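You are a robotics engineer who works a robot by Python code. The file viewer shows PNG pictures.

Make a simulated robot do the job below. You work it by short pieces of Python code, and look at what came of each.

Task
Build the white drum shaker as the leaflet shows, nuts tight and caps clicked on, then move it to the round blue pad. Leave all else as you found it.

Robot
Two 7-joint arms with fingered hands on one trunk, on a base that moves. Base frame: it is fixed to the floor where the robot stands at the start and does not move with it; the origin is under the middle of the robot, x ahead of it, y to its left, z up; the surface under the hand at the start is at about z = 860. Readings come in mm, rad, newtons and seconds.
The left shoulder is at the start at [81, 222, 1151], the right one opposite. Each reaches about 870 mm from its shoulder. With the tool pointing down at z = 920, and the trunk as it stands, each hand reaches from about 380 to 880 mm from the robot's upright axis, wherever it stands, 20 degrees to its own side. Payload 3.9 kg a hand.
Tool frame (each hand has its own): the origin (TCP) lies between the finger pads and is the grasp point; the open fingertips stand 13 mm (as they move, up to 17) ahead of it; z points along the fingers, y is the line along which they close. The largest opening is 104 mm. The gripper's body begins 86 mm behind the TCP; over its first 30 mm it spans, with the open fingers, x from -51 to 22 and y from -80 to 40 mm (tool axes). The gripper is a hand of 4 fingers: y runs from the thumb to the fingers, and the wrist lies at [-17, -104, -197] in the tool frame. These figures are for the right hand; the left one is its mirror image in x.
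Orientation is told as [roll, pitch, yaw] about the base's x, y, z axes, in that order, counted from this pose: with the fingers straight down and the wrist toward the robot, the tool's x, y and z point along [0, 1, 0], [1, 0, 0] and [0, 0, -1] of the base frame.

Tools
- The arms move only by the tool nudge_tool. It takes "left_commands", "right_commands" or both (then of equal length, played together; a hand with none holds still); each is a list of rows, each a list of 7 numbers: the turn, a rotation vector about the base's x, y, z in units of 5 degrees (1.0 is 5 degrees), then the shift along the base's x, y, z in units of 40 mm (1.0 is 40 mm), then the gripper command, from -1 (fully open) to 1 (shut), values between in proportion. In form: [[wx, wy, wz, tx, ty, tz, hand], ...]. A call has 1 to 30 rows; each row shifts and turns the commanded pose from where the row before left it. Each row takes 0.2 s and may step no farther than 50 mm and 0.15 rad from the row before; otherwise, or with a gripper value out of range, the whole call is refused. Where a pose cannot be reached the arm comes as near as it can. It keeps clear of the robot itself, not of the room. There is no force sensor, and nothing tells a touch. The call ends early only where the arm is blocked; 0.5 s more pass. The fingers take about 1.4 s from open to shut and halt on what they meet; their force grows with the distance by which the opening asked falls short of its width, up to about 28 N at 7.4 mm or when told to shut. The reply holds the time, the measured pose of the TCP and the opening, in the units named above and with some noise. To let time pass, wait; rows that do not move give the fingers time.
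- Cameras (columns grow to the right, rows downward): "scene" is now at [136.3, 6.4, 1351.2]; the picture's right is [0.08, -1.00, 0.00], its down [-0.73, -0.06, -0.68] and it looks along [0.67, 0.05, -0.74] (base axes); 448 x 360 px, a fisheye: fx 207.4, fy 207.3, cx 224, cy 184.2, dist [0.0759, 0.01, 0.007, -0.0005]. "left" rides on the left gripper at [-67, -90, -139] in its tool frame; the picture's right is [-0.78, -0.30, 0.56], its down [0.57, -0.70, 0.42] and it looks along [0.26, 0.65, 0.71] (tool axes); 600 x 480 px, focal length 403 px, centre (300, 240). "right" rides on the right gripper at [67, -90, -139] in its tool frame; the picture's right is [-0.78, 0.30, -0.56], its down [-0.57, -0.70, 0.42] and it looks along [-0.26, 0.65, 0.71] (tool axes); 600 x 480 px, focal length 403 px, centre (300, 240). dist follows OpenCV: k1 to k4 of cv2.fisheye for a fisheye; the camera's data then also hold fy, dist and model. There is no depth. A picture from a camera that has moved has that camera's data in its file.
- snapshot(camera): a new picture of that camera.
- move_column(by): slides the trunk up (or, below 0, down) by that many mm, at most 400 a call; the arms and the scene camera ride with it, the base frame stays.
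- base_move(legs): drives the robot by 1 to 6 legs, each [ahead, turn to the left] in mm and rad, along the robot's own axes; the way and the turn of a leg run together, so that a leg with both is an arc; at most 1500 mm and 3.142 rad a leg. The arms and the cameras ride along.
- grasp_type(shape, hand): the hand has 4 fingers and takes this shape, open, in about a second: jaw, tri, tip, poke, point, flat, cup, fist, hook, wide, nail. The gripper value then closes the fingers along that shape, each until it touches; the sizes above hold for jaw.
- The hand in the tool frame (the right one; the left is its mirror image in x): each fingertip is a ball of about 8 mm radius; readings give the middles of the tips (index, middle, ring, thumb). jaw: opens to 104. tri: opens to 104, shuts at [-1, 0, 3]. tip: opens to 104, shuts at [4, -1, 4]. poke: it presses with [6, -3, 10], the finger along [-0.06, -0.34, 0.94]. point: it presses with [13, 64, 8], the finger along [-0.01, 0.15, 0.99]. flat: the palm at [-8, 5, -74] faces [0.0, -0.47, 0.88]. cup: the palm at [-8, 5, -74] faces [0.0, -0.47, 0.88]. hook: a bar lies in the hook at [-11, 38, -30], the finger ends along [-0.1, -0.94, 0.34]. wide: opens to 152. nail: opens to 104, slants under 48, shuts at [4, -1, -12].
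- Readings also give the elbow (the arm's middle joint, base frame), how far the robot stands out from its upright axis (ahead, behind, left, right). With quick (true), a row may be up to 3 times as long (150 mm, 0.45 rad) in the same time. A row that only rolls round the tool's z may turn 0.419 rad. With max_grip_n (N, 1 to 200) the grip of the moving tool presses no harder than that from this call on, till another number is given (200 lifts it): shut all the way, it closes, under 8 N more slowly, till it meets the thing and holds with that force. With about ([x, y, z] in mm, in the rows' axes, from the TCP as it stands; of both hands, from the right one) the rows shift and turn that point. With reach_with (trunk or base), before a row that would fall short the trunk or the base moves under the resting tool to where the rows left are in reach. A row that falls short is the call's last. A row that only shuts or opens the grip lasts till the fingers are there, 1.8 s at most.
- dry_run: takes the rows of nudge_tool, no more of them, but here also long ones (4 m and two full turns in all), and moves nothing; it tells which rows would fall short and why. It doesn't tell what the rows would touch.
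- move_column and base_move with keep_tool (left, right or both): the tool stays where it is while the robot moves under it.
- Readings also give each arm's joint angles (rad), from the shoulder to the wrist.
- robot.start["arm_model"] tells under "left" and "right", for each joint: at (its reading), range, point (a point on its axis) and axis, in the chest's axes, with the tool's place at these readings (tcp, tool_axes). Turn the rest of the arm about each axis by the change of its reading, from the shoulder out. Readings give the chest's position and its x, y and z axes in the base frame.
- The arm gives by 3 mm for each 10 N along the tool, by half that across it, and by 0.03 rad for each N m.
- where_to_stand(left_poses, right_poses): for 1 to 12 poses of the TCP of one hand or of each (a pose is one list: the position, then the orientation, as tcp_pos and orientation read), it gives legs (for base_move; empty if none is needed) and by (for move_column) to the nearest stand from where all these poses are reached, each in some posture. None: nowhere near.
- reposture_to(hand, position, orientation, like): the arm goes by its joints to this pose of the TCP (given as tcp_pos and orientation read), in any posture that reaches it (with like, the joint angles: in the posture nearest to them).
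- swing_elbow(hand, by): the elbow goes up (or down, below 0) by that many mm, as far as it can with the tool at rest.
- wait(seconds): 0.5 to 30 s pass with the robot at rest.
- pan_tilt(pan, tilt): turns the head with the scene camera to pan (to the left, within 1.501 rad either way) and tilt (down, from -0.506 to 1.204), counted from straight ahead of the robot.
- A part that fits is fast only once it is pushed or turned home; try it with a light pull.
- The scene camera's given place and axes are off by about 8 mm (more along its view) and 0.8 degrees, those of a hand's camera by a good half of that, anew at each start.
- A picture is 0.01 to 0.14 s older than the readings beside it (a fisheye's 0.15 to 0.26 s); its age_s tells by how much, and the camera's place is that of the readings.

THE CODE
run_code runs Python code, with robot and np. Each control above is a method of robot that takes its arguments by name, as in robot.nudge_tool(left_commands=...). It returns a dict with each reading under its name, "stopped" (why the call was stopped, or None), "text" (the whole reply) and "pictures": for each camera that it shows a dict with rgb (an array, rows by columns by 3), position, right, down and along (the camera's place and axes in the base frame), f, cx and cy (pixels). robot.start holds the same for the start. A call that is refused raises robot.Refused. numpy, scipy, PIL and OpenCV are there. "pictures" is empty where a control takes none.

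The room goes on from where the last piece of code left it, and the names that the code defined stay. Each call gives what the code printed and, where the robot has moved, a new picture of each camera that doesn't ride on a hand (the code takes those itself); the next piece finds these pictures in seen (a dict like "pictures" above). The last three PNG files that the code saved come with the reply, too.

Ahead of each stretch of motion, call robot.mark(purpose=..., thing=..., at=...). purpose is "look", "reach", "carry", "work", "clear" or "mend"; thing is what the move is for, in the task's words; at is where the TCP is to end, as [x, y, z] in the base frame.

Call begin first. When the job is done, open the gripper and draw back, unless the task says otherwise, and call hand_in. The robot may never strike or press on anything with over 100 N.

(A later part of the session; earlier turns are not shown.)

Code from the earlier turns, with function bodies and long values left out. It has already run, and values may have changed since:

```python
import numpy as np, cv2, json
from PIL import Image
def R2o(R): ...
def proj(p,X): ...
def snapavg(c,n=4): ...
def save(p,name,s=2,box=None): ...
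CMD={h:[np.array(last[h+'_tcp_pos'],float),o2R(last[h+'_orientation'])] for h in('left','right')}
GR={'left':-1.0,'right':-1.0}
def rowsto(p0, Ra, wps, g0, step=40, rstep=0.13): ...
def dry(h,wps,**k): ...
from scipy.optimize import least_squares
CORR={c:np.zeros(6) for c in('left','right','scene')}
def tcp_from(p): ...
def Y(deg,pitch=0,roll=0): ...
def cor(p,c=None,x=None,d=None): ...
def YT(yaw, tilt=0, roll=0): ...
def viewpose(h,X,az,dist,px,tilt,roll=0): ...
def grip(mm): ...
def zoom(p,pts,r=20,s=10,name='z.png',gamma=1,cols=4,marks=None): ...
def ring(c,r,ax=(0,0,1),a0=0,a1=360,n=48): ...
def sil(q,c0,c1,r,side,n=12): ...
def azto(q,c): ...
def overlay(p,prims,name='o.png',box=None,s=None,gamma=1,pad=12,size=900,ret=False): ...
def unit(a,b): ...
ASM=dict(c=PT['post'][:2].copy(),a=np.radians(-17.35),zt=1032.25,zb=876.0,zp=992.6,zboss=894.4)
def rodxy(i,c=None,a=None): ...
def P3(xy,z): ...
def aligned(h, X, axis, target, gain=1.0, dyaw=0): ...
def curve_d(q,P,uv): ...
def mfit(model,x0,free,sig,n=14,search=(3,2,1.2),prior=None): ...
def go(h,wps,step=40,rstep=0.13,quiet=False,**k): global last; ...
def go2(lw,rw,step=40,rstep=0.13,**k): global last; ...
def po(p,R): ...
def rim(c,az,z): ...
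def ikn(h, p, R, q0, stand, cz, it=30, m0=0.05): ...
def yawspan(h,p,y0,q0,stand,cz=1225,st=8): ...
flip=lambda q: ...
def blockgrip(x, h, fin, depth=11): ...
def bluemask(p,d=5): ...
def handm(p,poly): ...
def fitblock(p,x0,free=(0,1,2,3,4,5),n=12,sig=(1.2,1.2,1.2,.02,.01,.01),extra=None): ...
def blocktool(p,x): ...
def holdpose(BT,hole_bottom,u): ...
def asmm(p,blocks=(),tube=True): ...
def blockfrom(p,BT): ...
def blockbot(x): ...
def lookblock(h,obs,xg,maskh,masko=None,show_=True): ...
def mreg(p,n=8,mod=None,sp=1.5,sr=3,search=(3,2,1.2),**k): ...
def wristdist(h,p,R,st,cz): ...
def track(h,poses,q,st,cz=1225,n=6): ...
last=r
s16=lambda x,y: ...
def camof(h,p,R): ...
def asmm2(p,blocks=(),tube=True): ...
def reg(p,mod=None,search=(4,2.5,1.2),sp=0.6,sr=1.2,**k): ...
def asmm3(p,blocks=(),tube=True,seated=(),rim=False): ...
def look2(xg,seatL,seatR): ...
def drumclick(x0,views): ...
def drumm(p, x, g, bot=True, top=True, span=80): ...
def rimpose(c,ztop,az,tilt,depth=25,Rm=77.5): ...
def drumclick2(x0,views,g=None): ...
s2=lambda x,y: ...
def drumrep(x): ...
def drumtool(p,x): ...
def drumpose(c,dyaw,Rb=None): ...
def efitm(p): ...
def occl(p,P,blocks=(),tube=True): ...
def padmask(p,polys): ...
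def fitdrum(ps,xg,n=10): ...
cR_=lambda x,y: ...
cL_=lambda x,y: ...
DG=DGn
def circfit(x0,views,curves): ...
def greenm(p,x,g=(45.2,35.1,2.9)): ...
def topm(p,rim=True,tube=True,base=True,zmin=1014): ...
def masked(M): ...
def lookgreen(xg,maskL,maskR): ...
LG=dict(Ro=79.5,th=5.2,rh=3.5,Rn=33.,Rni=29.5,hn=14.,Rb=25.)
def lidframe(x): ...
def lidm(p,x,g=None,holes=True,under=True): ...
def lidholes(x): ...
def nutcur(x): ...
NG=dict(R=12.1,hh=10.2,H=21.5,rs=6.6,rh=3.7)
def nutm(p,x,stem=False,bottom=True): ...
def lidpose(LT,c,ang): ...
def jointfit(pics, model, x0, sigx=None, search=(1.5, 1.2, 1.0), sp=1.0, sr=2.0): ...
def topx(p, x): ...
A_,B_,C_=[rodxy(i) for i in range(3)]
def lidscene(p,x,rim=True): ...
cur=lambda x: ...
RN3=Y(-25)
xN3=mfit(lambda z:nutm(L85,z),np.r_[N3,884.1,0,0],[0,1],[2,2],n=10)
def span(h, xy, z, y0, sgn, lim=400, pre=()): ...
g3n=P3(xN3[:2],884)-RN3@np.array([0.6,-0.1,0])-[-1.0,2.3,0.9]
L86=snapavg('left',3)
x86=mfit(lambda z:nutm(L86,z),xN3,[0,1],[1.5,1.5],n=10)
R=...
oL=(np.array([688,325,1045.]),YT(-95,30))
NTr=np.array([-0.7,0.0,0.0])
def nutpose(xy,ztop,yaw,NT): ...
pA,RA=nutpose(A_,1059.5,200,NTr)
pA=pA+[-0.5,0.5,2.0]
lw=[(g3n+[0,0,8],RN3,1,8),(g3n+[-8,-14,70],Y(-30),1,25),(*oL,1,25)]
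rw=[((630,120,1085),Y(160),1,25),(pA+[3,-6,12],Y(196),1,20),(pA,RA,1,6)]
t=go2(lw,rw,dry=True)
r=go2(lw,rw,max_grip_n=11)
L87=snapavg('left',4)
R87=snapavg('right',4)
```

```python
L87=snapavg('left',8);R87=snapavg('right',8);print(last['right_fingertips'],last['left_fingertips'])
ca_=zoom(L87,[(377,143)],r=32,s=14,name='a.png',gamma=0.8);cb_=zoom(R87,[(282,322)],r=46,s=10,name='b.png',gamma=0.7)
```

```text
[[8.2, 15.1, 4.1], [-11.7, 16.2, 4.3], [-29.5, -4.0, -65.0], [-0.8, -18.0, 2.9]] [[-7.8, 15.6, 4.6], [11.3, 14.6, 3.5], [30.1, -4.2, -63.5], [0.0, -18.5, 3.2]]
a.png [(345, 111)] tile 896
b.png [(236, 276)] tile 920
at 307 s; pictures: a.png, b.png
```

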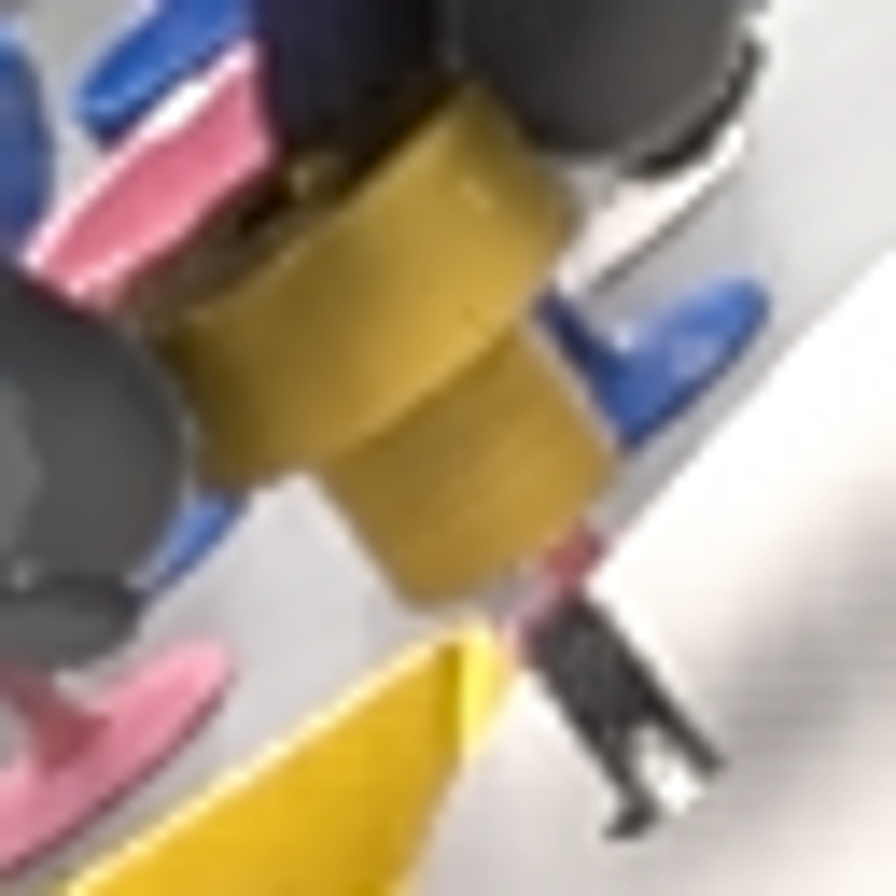

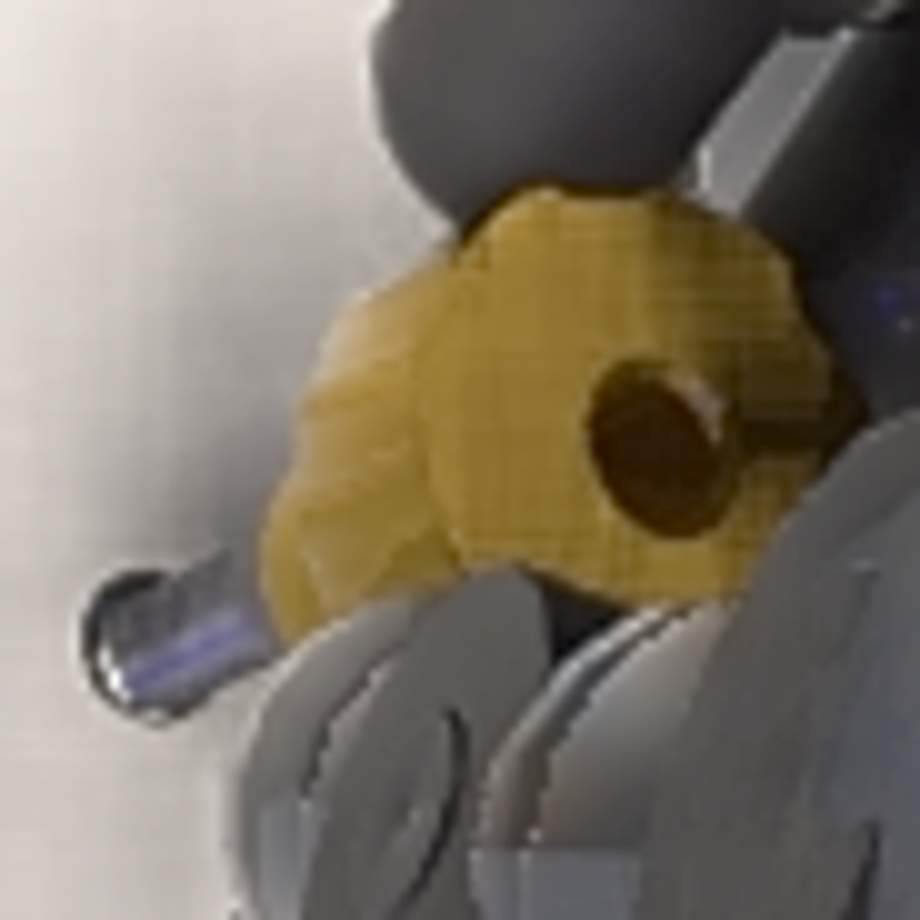

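```python
def lidtop(p,x=None):
    # outlines of the closed drum, for registering a picture
    q=cor(p);c=ASM['c'];lc=ASM.get('lidc',c);az=azto(q,P3(c,0));zl=ASM['zlid'];o=[ring(P3(lc,zl),LG['Ro'],n=150)]
    o+=[sil(q,P3(c,880),P3(c,1005),DG[0],s,24) for s in(1,-1)]
    o+=[ring(P3(lc,zl+LG['hn']),LG['Rni'],a0=az+100,a1=az+260,n=30),ring(P3(lc,zl+LG['hn']),LG['Rn'],a0=az-70,a1=az+70,n=26),ring(P3(lc,zl),LG['Rn'],a0=az-70,a1=az+70,n=26)]
    for i in ASM.get('bare',(0,1,2)):o+=[sil(q,P3(rodxy(i),zl+1),P3(rodxy(i),1031),2.85,s,10) for s in(1,-1)]
    return masked([(p,P,T) for P,T in o])
def nutclick(views,x0,rod):
    def f(y):
        x=y[:5];a=unit(x[3],x[4]);t=np.array(x[:3]);b=t-NG['hh']*a;ft=t-NG['H']*a;r=[]
        for i,(p,conv,d) in enumerate(views):
            q=cor(p,d=p.get('dp',np.zeros(6))+np.r_[y[5+2*i:7+2*i],0,0,0,0])
            C=dict(ot=ring(t,NG['R'],a,n=720)[0],ob=ring(b,NG['R'],a,n=720)[0],sb=ring(ft,NG['rs'],a,n=360)[0],hs=np.vstack([sil(q,b,t,NG['R'],s,100)[0] for s in(1,-1)]),ss=np.vstack([sil(q,ft-2*a,b,NG['rs'],s,100)[0] for s in(1,-1)]),
                   rs=np.vstack([sil(q,P3(rod,1017),P3(rod,1036),2.85,s,150)[0] for s in(1,-1)]),lh=ring(P3(rod,ASM['zlid']),3.5,n=200)[0],h=ring(t,NG['rh'],a,n=200)[0])
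            for k,L in d.items():
                if k=='hc':r+=list(1.5*(proj(q,t[None])[0]-conv(*L)))
                elif k=='lc':r+=list(1.0*(proj(q,P3(rod,ASM['zlid'])[None])[0]-conv(*L)))
                else:r+=[curve_d(q,C[k],conv(*xy)) for xy in L]
        return np.r_[r,y[5:]/4]
    s=least_squares(f,np.r_[x0,np.zeros(2*len(views))],x_scale=[1,1,1,.03,.03]+[1]*2*len(views));y=s.x;x=y[:5]
    for i,(p,_,_) in enumerate(views):p['dp']=p.get('dp',np.zeros(6))+np.r_[y[5+2*i:7+2*i],0,0,0,0]
    print('rms %.2f'%np.sqrt(np.mean(s.fun**2)),'cam shifts',y[5:]);nutrep(x,rod);return x
def nutrep(x,rod):
    a=unit(x[3],x[4]);ft=x[:3]-NG['H']*a;print('top',x[:3],'foot-rod',ft[:2]-rod,'foot z %.2f'%ft[2],'tilt',np.degrees(x[3:5]))
def rodm(p,rod,z1=1031):
    q=cor(p);return [(p,*sil(q,P3(rod,ASM['zlid']+1),P3(rod,z1),2.85,s,10)) for s in(1,-1)]+[(p,*ring(P3(rod,ASM['zlid']),3.5,n=16))]
x87=nutclick([(L87,ca_,dict(ot=[(165,335),(260,280),(380,180),(470,90)],ob=[(215,482),(320,465),(450,385),(540,300),(578,215)],hs=[(520,130),(565,190)],ss=[(320,490),(390,590),(535,330),(612,442)],sb=[(420,608),(500,577),(580,517),(618,462)],rs=[(520,655),(610,792),(600,600),(720,760)],lc=(668,797))),
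 (R87,cb_,dict(hc=(664,447),ot=[(455,265),(425,380),(445,510),(790,270),(860,390)],ob=[(320,345),(298,450),(305,560)],sb=[(262,550),(280,635),(280,490)],rs=[(190,570),(240,548),(200,700),(265,657)],lh=[(85,640),(140,570),(160,722)]))],np.r_[A_,1059,0,0],A_)
overlay(L87,nutm(L87,x87,stem=8)+rodm(L87,A_),'a.png',pad=8);overlay(R87,nutm(R87,x87,stem=4)+rodm(R87,A_),'b.png',pad=8,gamma=.7)
t,R=tcp_from(R87);q=cor(R87);tq,Rq=tcp_from(dict(cor(R87,x=CORR['right']*0),cam='right'));print('in tool',Rq.T@(x87[:3]-tq))
```

```text
rms 0.43 cam shifts [-0.8  -1.06  1.5   1.15]
top [ 600.1   173.99 1060.18] foot-rod [-0.88  2.08] foot z 1038.70 tilt [-1.51  1.39]
a.png (343, 106, 405, 179) 12
b.png (237, 285, 331, 362) 9
in tool [-1.93  0.32  1.5 ]
at 307 s; pictures: a.png, b.png
```

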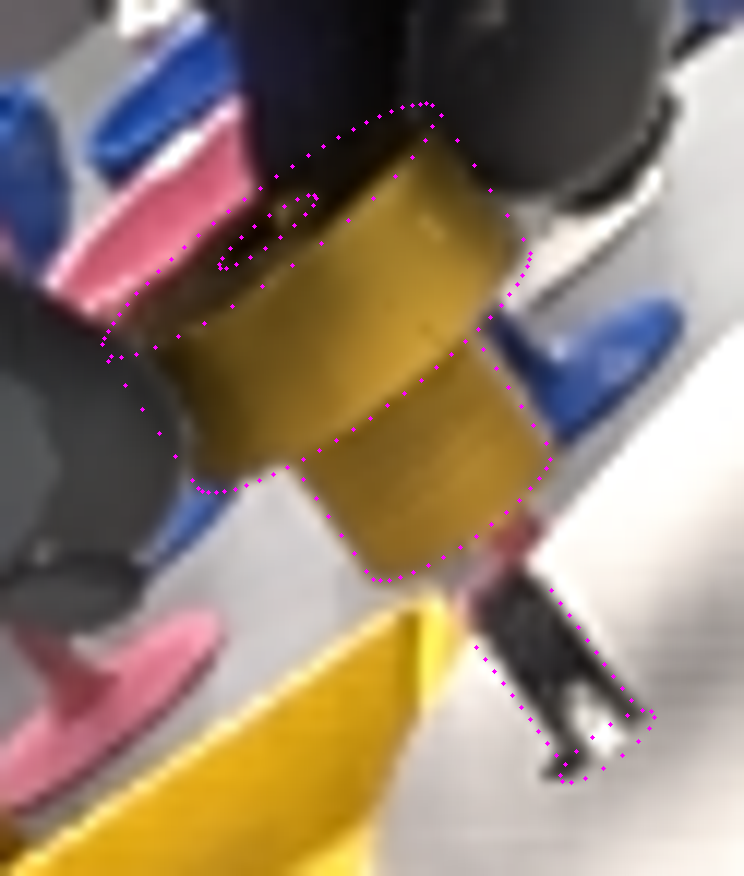

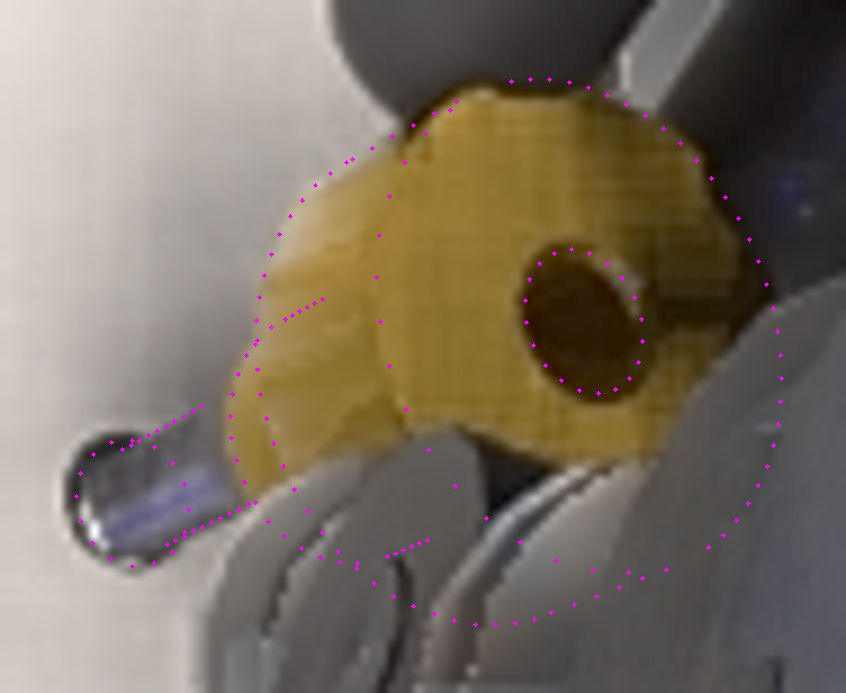

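```python
import inspect
a=unit(x87[3],x87[4]);foot=x87[:3]-NG['H']*a
p_,R_=aligned('right',foot,a,P3(A_,1035.0))
print(p_,R2o(R_),A_)
robot.mark(purpose='carry',thing='brass thumb nut',at=[float(v) for v in p_])
r=go('right',[(p_,R_,1)],max_grip_n=11)
L88=snapavg('left');R88=snapavg('right')
x0=np.r_[A_,1035+21.5,0,0]
for p in (L88,R88):print(proj(cor(p),[P3(A_,1056.5),P3(A_,1035),P3(A_,1020)]))
save(L88,'a.png',1.5);save(R88,'b.png',1.5)
```

```text
[ 602.78  168.6  1057.72] [-0.03 -0.02 -2.79] [601.56 171.39]
right pos [ 602.6  167.7 1057.4] ori [-0.037, -0.019, -2.788] open 16.7 err [-0.18 -0.9  -0.32] rerr 0.007
[[365.74 129.12]
 [382.39 151.8 ]
 [393.6  167.07]]
[[302.6  321.03]
 [275.23 333.72]
 [258.57 341.45]]
at 308 s; pictures: scene, a.png, b.png
```

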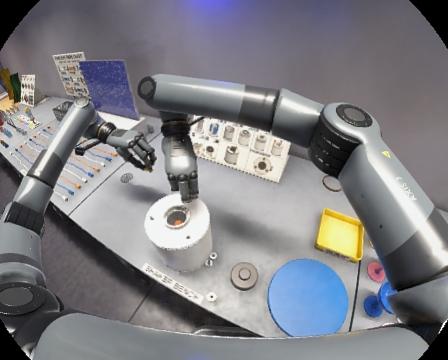

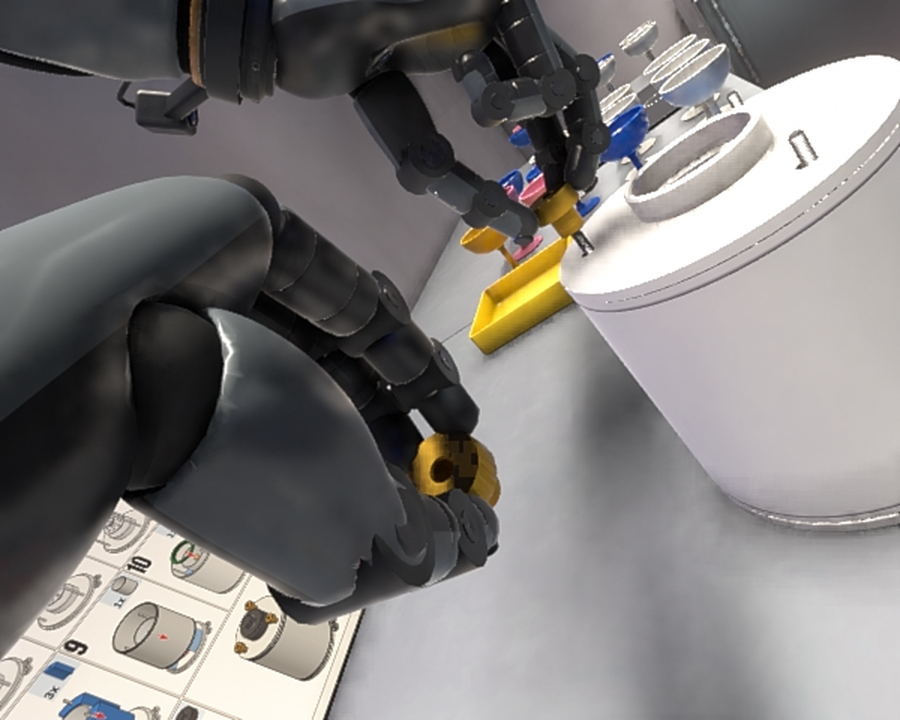

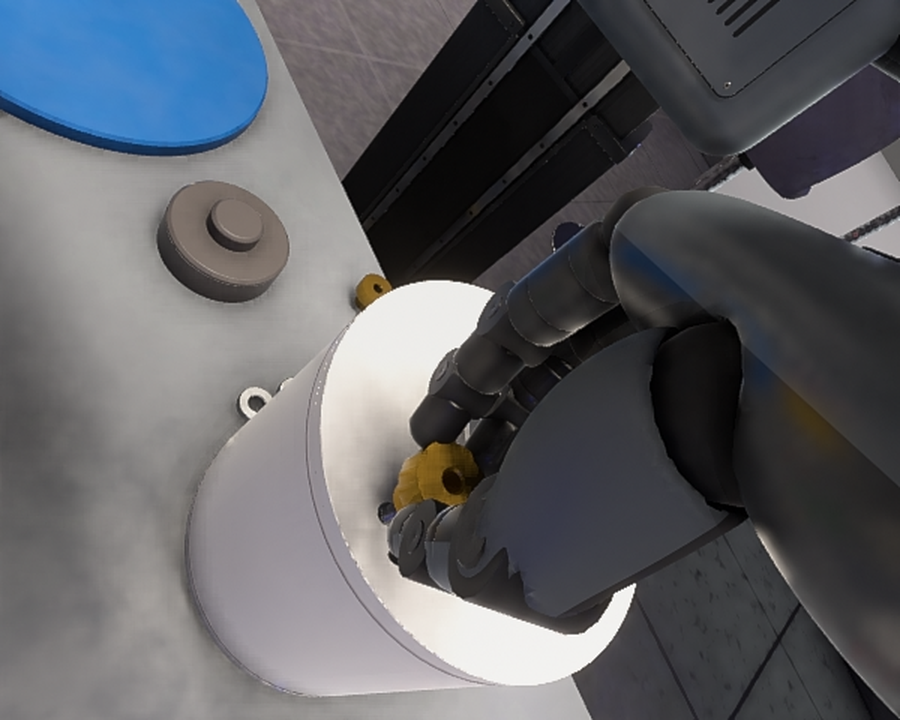

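```python
cL=zoom(L88,[(380,148)],r=35,s=13,name='a.png',gamma=0.7)
cR=zoom(R88,[(283,325)],r=40,s=11,name='b.png',gamma=0.6)
L88['dp']=L87['dp'].copy()
print(L87['dp'],R87['dp'])
overlay(L88,nutm(L88,x0,stem=8)+rodm(L88,A_),'c.png',gamma=0.7,box=(345,113,415,183),s=13)
```

```text
a.png [(345, 113)] tile 910
b.png [(243, 285)] tile 880
[-0.8  -1.06  0.    0.    0.    0.  ] [1.5  1.15 0.   0.   0.   0.  ]
c.png (345, 113, 415, 183) 13
at 308 s; pictures: a.png, b.png, c.png
```

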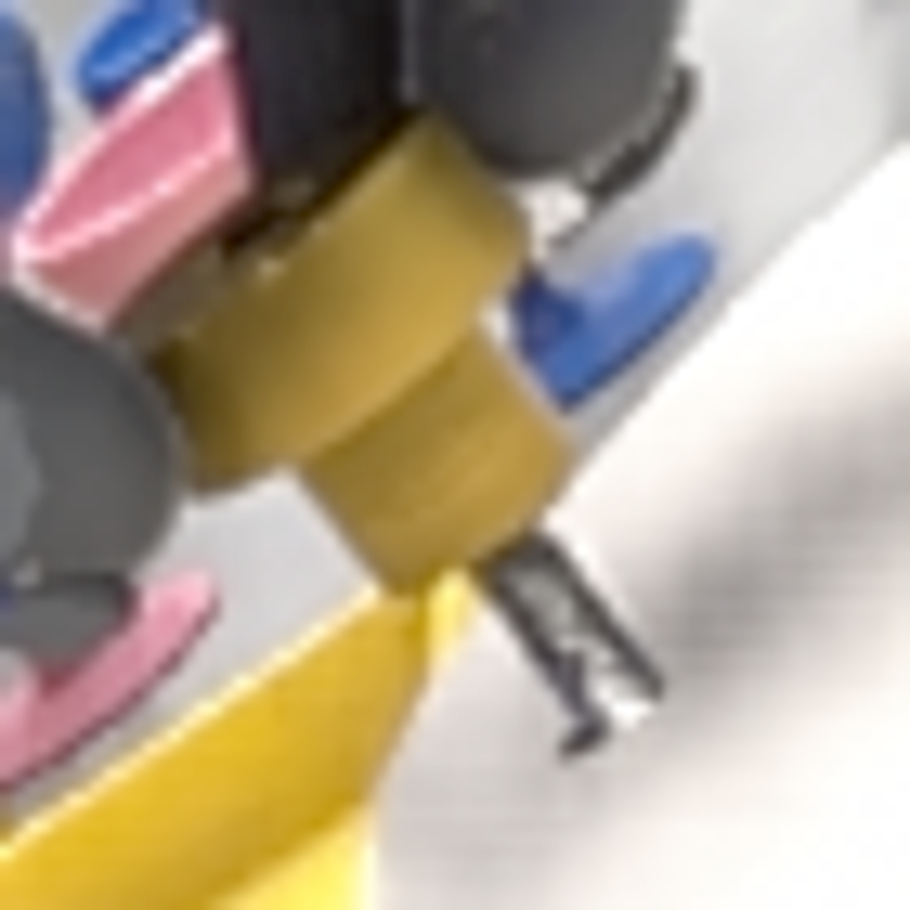

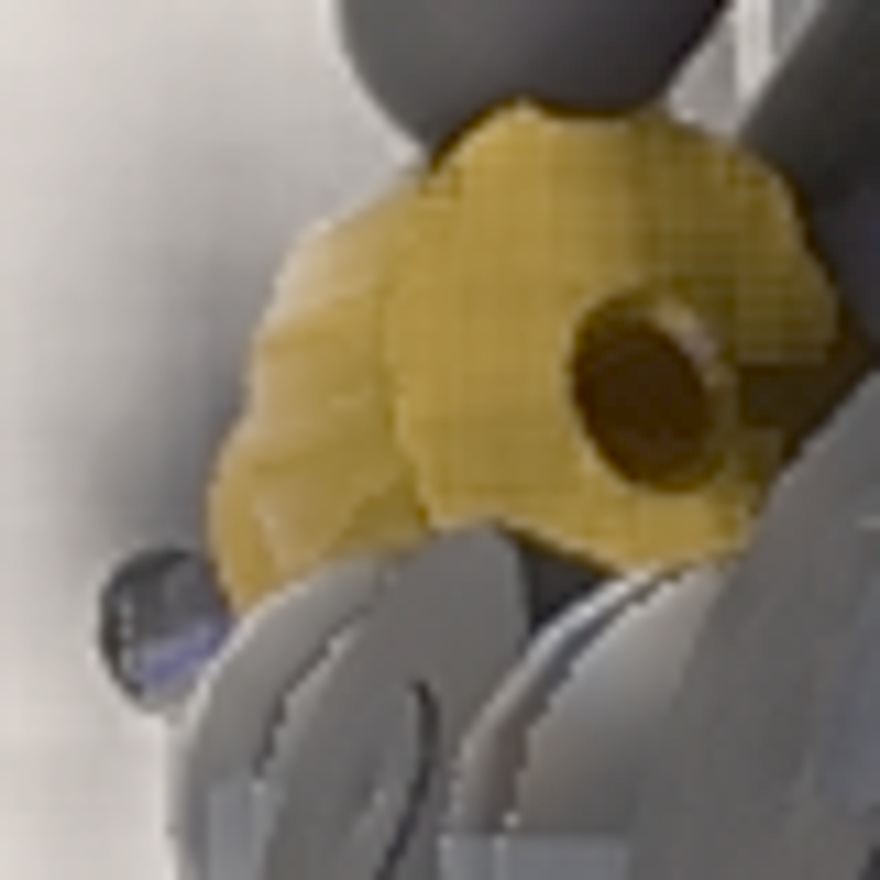

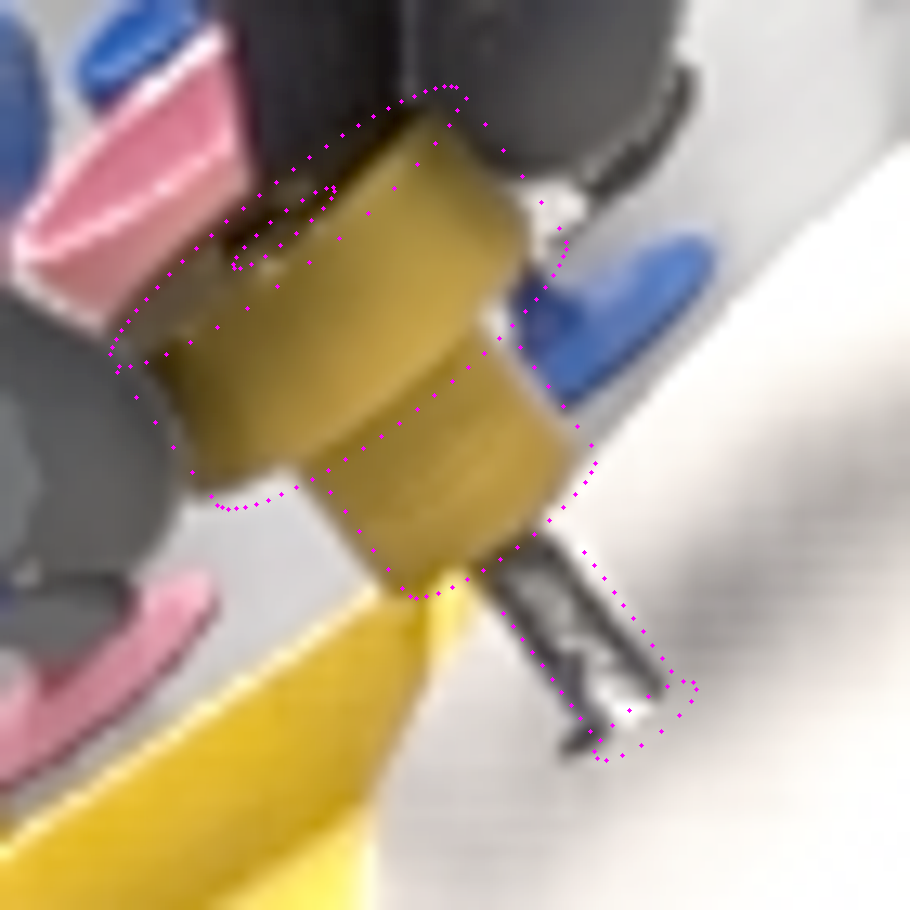

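```python
R88['dp']=np.zeros(6)
vL=dict(hs=[(190,480),(450,130),(520,215)],ob=[(215,494),(300,463),(400,393),(470,322),(528,245)],ot=[(240,300),(340,215),(430,118)],ss=[(310,490),(375,580),(495,345),(565,435)],sb=[(405,597),(470,568),(540,512),(575,462)],rs=[(490,600),(560,700),(575,565),(655,675)],lc=(613,718))
vR=dict(hc=(653,392),ot=[(390,330),(405,430),(440,180),(740,145),(805,230),(835,310),(700,565)],ob=[(245,400),(270,290),(320,228)],sb=[(210,510),(222,580),(225,450)],lh=[(97,620),(170,548),(130,698)])
x88=nutclick([(L88,cL,vL),(R88,cR,vR)],x0,A_)
overlay(L88,nutm(L88,x88,stem=8)+rodm(L88,A_),'a.png',gamma=0.7,box=(345,113,415,183),s=11)
overlay(R88,nutm(R88,x88,stem=8)+rodm(R88,A_),'b.png',gamma=0.6,box=(243,285,323,365),s=10)
p,R=tcp_from(R88);print(p,R.T@(x88[:3]-p),R.T@unit(x88[3],x88[4]))
```

```text
rms 1.63 cam shifts [ 1.35 -0.01 -0.03 -0.26]
top [ 600.09  170.16 1055.81] foot-rod [0.58 0.39] foot z 1034.47 tilt [-5.48 -4.35]
a.png (345, 113, 415, 183) 11
b.png (243, 285, 323, 365) 10
[ 602.43  169.43 1057.54] [-1.42  1.91  1.82] [-0.    0.13 -0.99]
at 308 s; pictures: a.png, b.png
```

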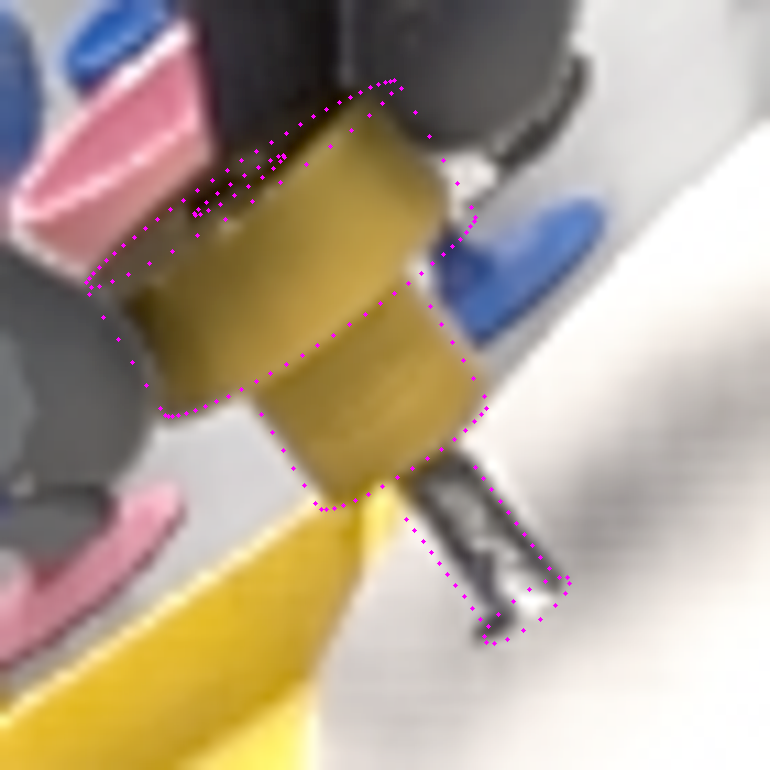

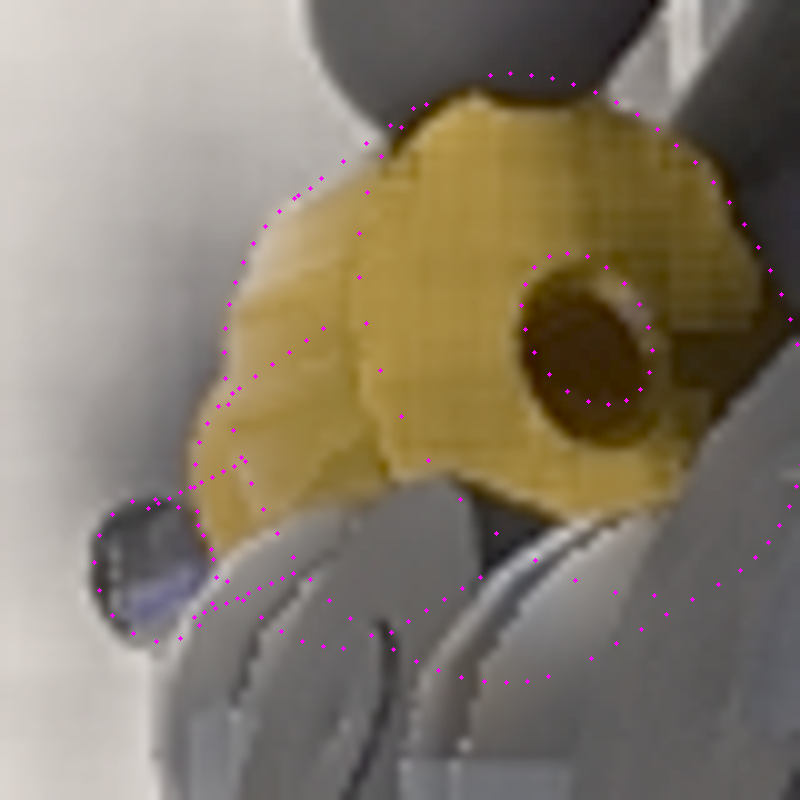

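```python
def nutclick2(views,x0,rod,tp=0.06,fs=0.6,verbose=True,sp=2.0):
    lab=[]
    def f(y):
        x=y[:5];a=unit(x[3],x[4]);t=np.array(x[:3]);b=t-NG['hh']*a;ft=t-NG['H']*a;r=[];lab.clear()
        for i,(p,conv,d) in enumerate(views):
            q=cor(p,d=np.r_[y[5+2*i:7+2*i],0,0,0,0])
            C=dict(ot=lambda:ring(t,NG['R'],a,n=720)[0],ob=lambda:ring(b,NG['R'],a,n=720)[0],sb=lambda:ring(ft,NG['rs'],a,n=360)[0],hs=lambda:np.vstack([sil(q,b,t,NG['R'],s,100)[0] for s in(1,-1)]),ss=lambda:np.vstack([sil(q,ft-2*a,b,NG['rs'],s,100)[0] for s in(1,-1)]),
                   rs=lambda:np.vstack([sil(q,P3(rod,1017),P3(rod,1036),2.85,s,150)[0] for s in(1,-1)]),lh=lambda:ring(P3(rod,ASM['zlid']),3.5,n=200)[0],h=lambda:ring(t,NG['rh'],a,n=200)[0])
            for k,L in d.items():
                if k=='hc':r+=list(1.5*(proj(q,t[None])[0]-conv(*L)));lab.extend([(i,k)]*2)
                elif k=='lc':r+=list(1.0*(proj(q,P3(rod,ASM['zlid'])[None])[0]-conv(*L)));lab.extend([(i,k)]*2)
                else:
                    c=C[k]();r+=[curve_d(q,c,conv(*xy)) for xy in L];lab.extend([(i,k)]*len(L))
        return np.r_[r,y[5:]/sp*0.5,y[3:5]/tp*0.5]
    s=least_squares(f,np.r_[x0,np.zeros(2*len(views))],x_scale=[1,1,1,.03,.03]+[1]*2*len(views),loss='soft_l1',f_scale=fs);y=s.x;x=y[:5]
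    for i,(p,_,_) in enumerate(views):p['dp']=np.r_[y[5+2*i:7+2*i],0,0,0,0]
    if verbose:
        for key in dict.fromkeys(lab):print(key,np.round([v for l,v in zip(lab,s.fun) if l==key],1))
    print('rms %.2f'%np.sqrt(np.mean(s.fun**2)),'cam shifts',y[5:]);nutrep(x,rod);return x
x88=nutclick2([(L88,cL,vL),(R88,cR,vR)],x0,A_)
overlay(L88,nutm(L88,x88,stem=8)+rodm(L88,A_),'a.png',gamma=0.7,box=(345,113,415,183),s=11)
overlay(R88,nutm(R88,x88,stem=8)+rodm(R88,A_),'b.png',gamma=0.6,box=(243,285,323,365),s=10)
p,R=tcp_from(R88);print(p,R.T@(x88[:3]-p),R.T@unit(x88[3],x88[4]))
```

```text
(0, 'hs') [ 0.6 -1.4 -0.7]
(0, 'ob') [-0.4 -0.1 -0.3 -1.  -1.2]
(0, 'ot') [ 0.7  0.1 -0.1]
(0, 'ss') [ 0.1  0.1 -0.2  0.3]
(0, 'sb') [0.5 0.7 0.6 0.4]
(0, 'rs') [ 0.9  0.7 -0.  -0. ]
(0, 'lc') [ 0.9 -0. ]
(1, 'hc') [-0.6 -0.1]
(1, 'ot') [  0.1  -0.1  -0.5   0.8  -0.4  -1.6 -12.6]
(1, 'ob') [ 0.1  0.2 -0.2]
(1, 'sb') [ 0.1  0.1 -0.1]
(1, 'lh') [0.1 0.1 0.7]
rms 1.88 cam shifts [ 0.44 -0.88  0.24 -0.23]
top [ 601.36  171.04 1056.61] foot-rod [ 0.14 -0.33] foot z 1035.11 tilt [-0.89 -0.05]
a.png (345, 113, 415, 183) 11
b.png (243, 285, 323, 365) 10
[ 602.43  169.43 1057.54] [-1.84  0.43  1.01] [-0.05  0.03 -1.  ]
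at 308 s; pictures: a.png, b.png
```

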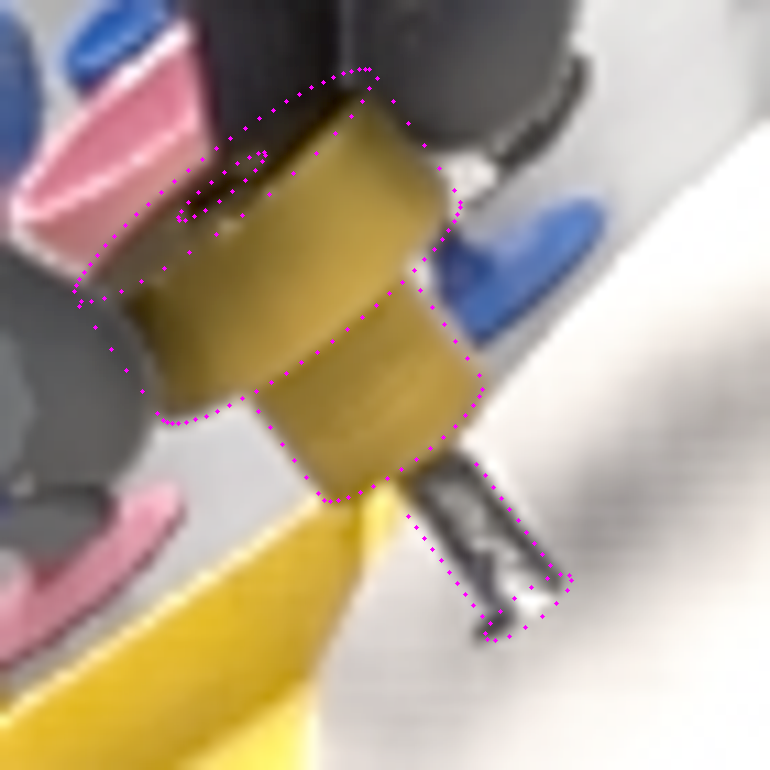

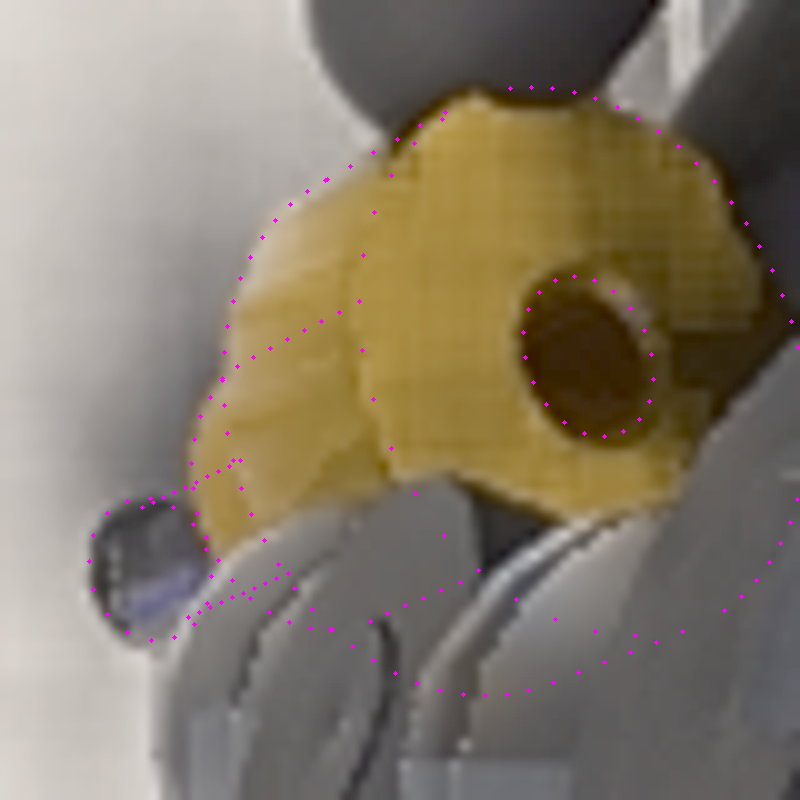

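```python
p0,Rq=CMD['right']
pA0=(p0.copy(),Rq.copy())
tgt=p0+[0,0.3,-5.5]
robot.mark(purpose='carry',thing='brass thumb nut',at=[float(v) for v in tgt])
r=go('right',[(tgt,Rq,1,1.5)],max_grip_n=11)
L89=snapavg('left');R89=snapavg('right')
def look(L,R,xs,rod,lbox=(345,113,415,183),rbox=(243,285,323,365),ref=None):
    overlay(L,nutm(L,xs,stem=8)+rodm(L,rod),'a.png',gamma=0.7,box=lbox,s=11)
    overlay(R,nutm(R,xs,stem=8)+rodm(R,rod),'b.png',gamma=0.6,box=rbox,s=10)
L89['dp']=L88['dp'].copy();R89['dp']=R88['dp'].copy()
look(L89,R89,x88+[0,.3,-5.5,0,0],A_)
```

```text
right pos [ 604.9  169.2 1049.9] ori [-0.037, -0.019, -2.788] open 16.7 err [ 2.12  0.3  -2.32] rerr 0.007
a.png (345, 113, 415, 183) 11
b.png (243, 285, 323, 365) 10
at 309 s; pictures: scene, a.png, b.png
```

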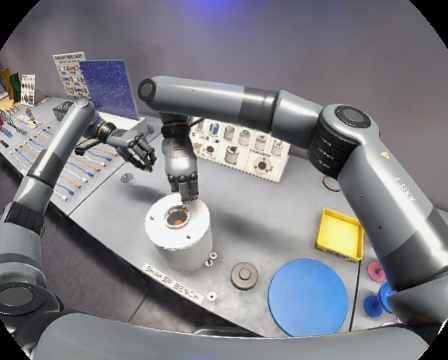

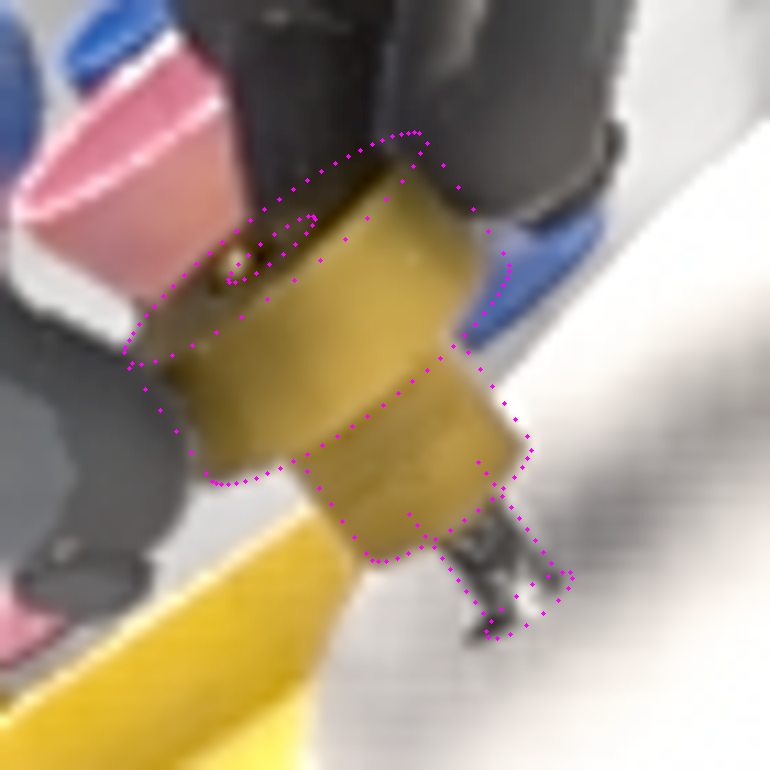

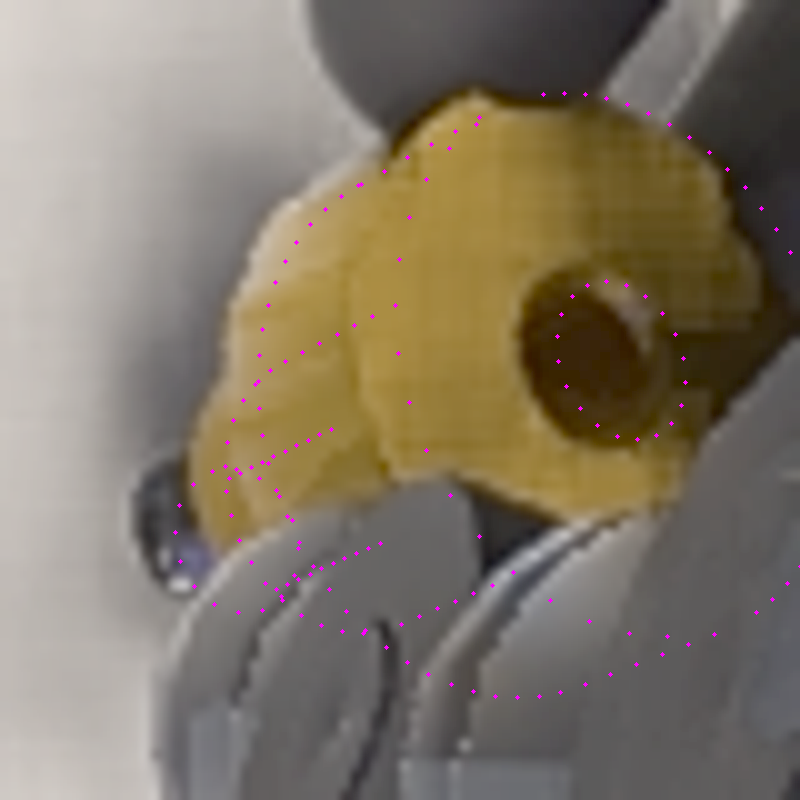

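```python
p0,Rq=CMD['right']
tgt=p0+[0,0,-4.5]
r=go('right',[(tgt,Rq,1,1.5)],max_grip_n=11)
L90=snapavg('left');R90=snapavg('right')
def side(ps,box,s=8,name='a.png',gamma=0.7):
    T=[np.array(Image.fromarray(p['rgb']).crop(box).resize(((box[2]-box[0])*s,(box[3]-box[1])*s),Image.BICUBIC)) for p in ps]
    Image.fromarray((255*(np.hstack(T)/255.)**gamma).astype(np.uint8)).save(name)
side([L89,L90],(345,113,415,183),10,'a.png');side([R89,R90],(243,285,323,365),9,'b.png',0.6)
L90['dp']=L88['dp'].copy()
overlay(L90,nutm(L90,x88+[0,.3,-10,0,0],stem=8)+rodm(L90,A_),'c.png',gamma=0.7,box=(345,113,415,183),s=11)
```

```text
right pos [ 603.2  168.9 1046. ] ori [-0.037, -0.019, -2.788] open 16.8 err [ 0.42 -0.   -1.72] rerr 0.007
c.png (345, 113, 415, 183) 11
at 310 s; pictures: scene, a.png, b.png, c.png
```

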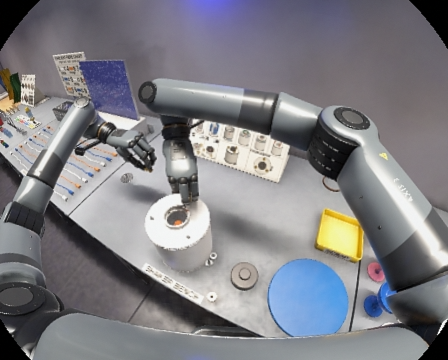

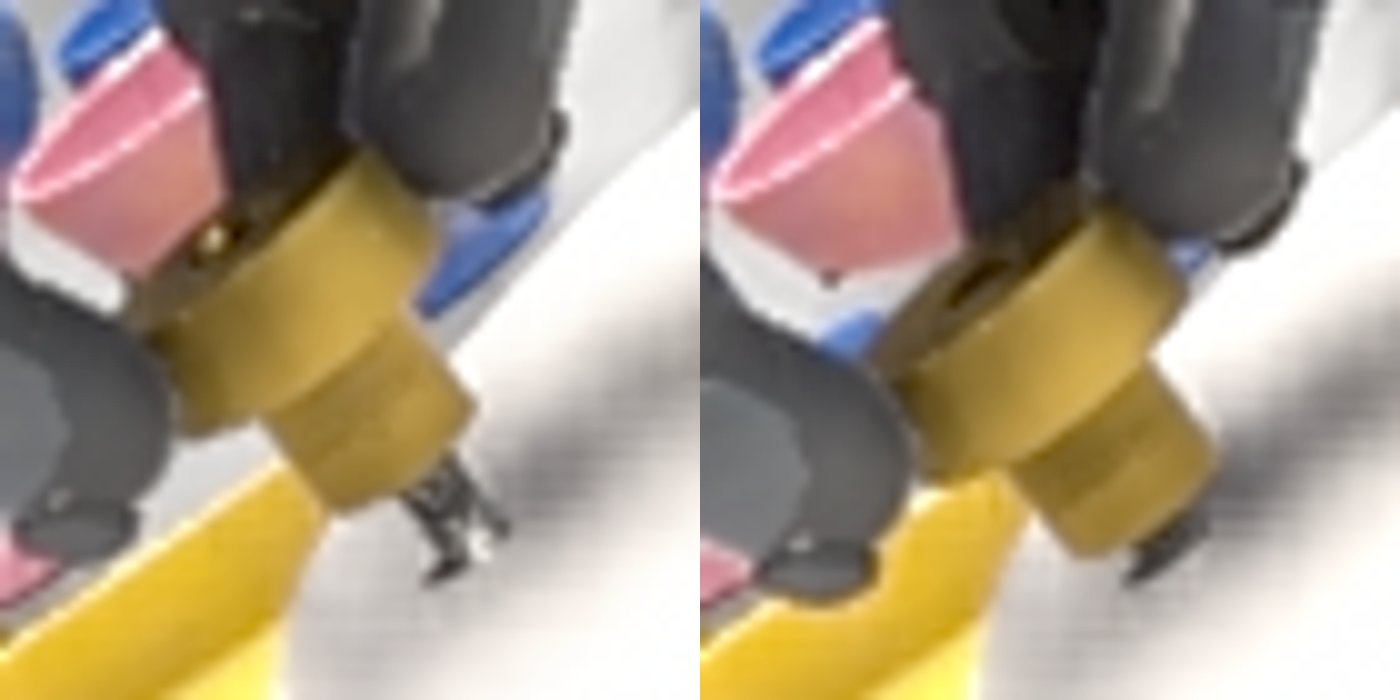

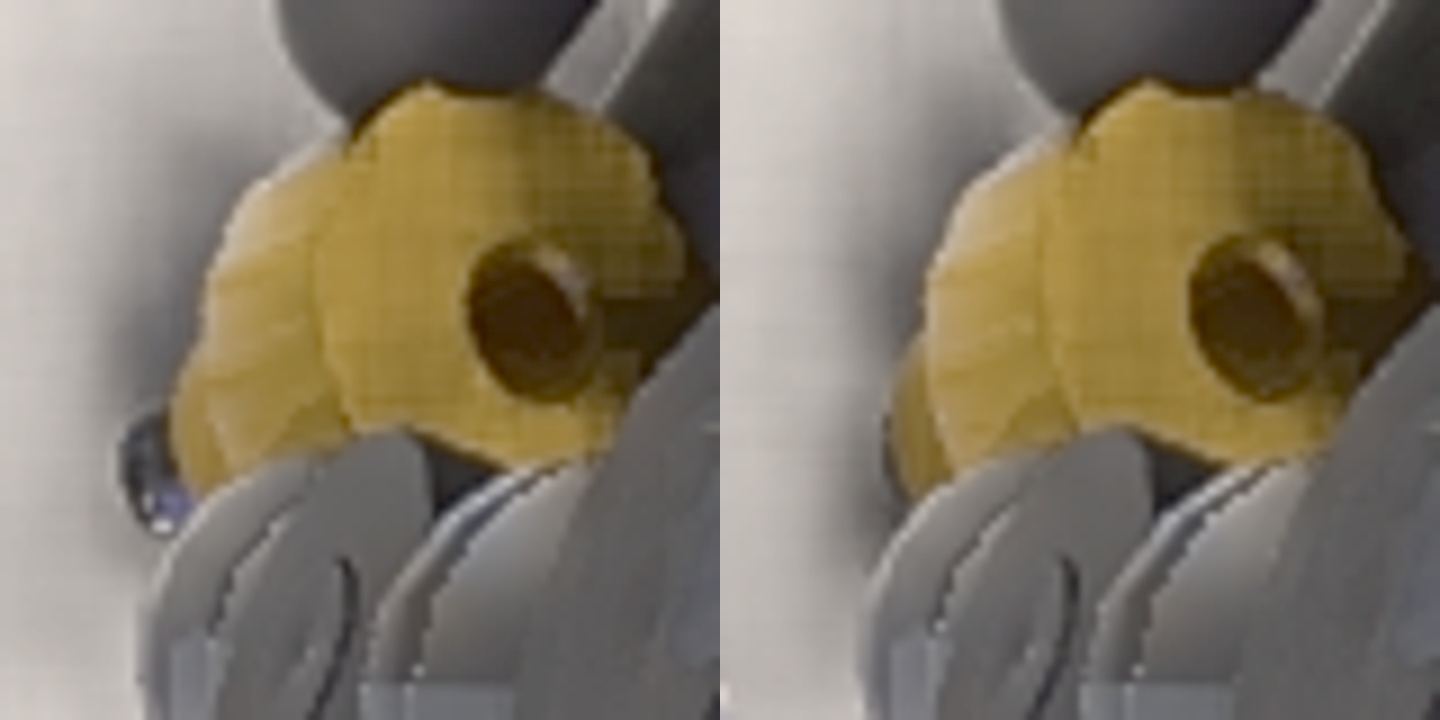

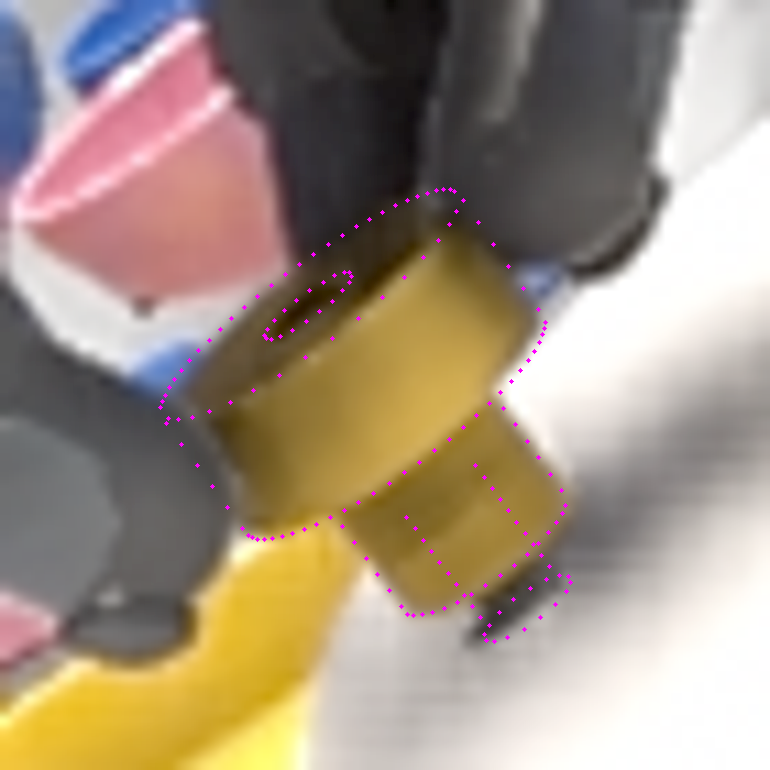

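```python
p0,Rq=CMD['right']
tgt=p0+[0,0,-3.0]
r=go('right',[(tgt,Rq,1,1.0)],max_grip_n=11)
L91=snapavg('left');R91=snapavg('right')
side([L90,L91],(345,113,415,183),10,'a.png');side([R90,R91],(243,285,323,365),9,'b.png',0.6)
L91['dp']=L88['dp'].copy()
overlay(L91,nutm(L91,x88+[0,.3,-13,0,0],stem=8)+rodm(L91,A_),'c.png',gamma=0.7,box=(345,113,415,183),s=11)
def shift(pa,pb,box):
    f=lambda p:cv2.GaussianBlur(p['rgb'].astype(np.float32),(0,0),0.7)
    a=f(pa)[box[1]:box[3],box[0]:box[2]];b=f(pb);m=14
    S=cv2.matchTemplate(b[box[1]-m:box[3]+m,box[0]-m:box[2]+m],a,cv2.TM_CCOEFF_NORMED);j,i=np.unravel_index(S.argmax(),S.shape)
    sub=lambda l,c,r_:0.5*(l-r_)/(l-2*c+r_)
    return np.array([i-m+sub(*S[j,i-1:i+2]),j-m+sub(*S[j-1:j+2,i])]).round(2),round(float(S.max()),3)
print(shift(L89,L90,(368,136,388,158)),shift(L90,L91,(371,141,391,163)))
print(proj(cor(L91),[P3(A_,1040),P3(A_,1039)]))
print(shift(R88,R91,(292,308,312,332)))
```

```text
right pos [ 603.   168.7 1044.6] ori [-0.039, -0.018, -2.788] open 17.2 err [ 0.22 -0.2  -0.12] rerr 0.008
c.png (345, 113, 415, 183) 11
(array([3.09, 5.09]), 0.759) (array([0.02, 0.84]), 0.984)
[[377.79 148.17]
 [378.56 149.21]]
(array([ 1.83, -0.74]), 0.973)
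at 311 s; pictures: scene, a.png, b.png, c.png
```

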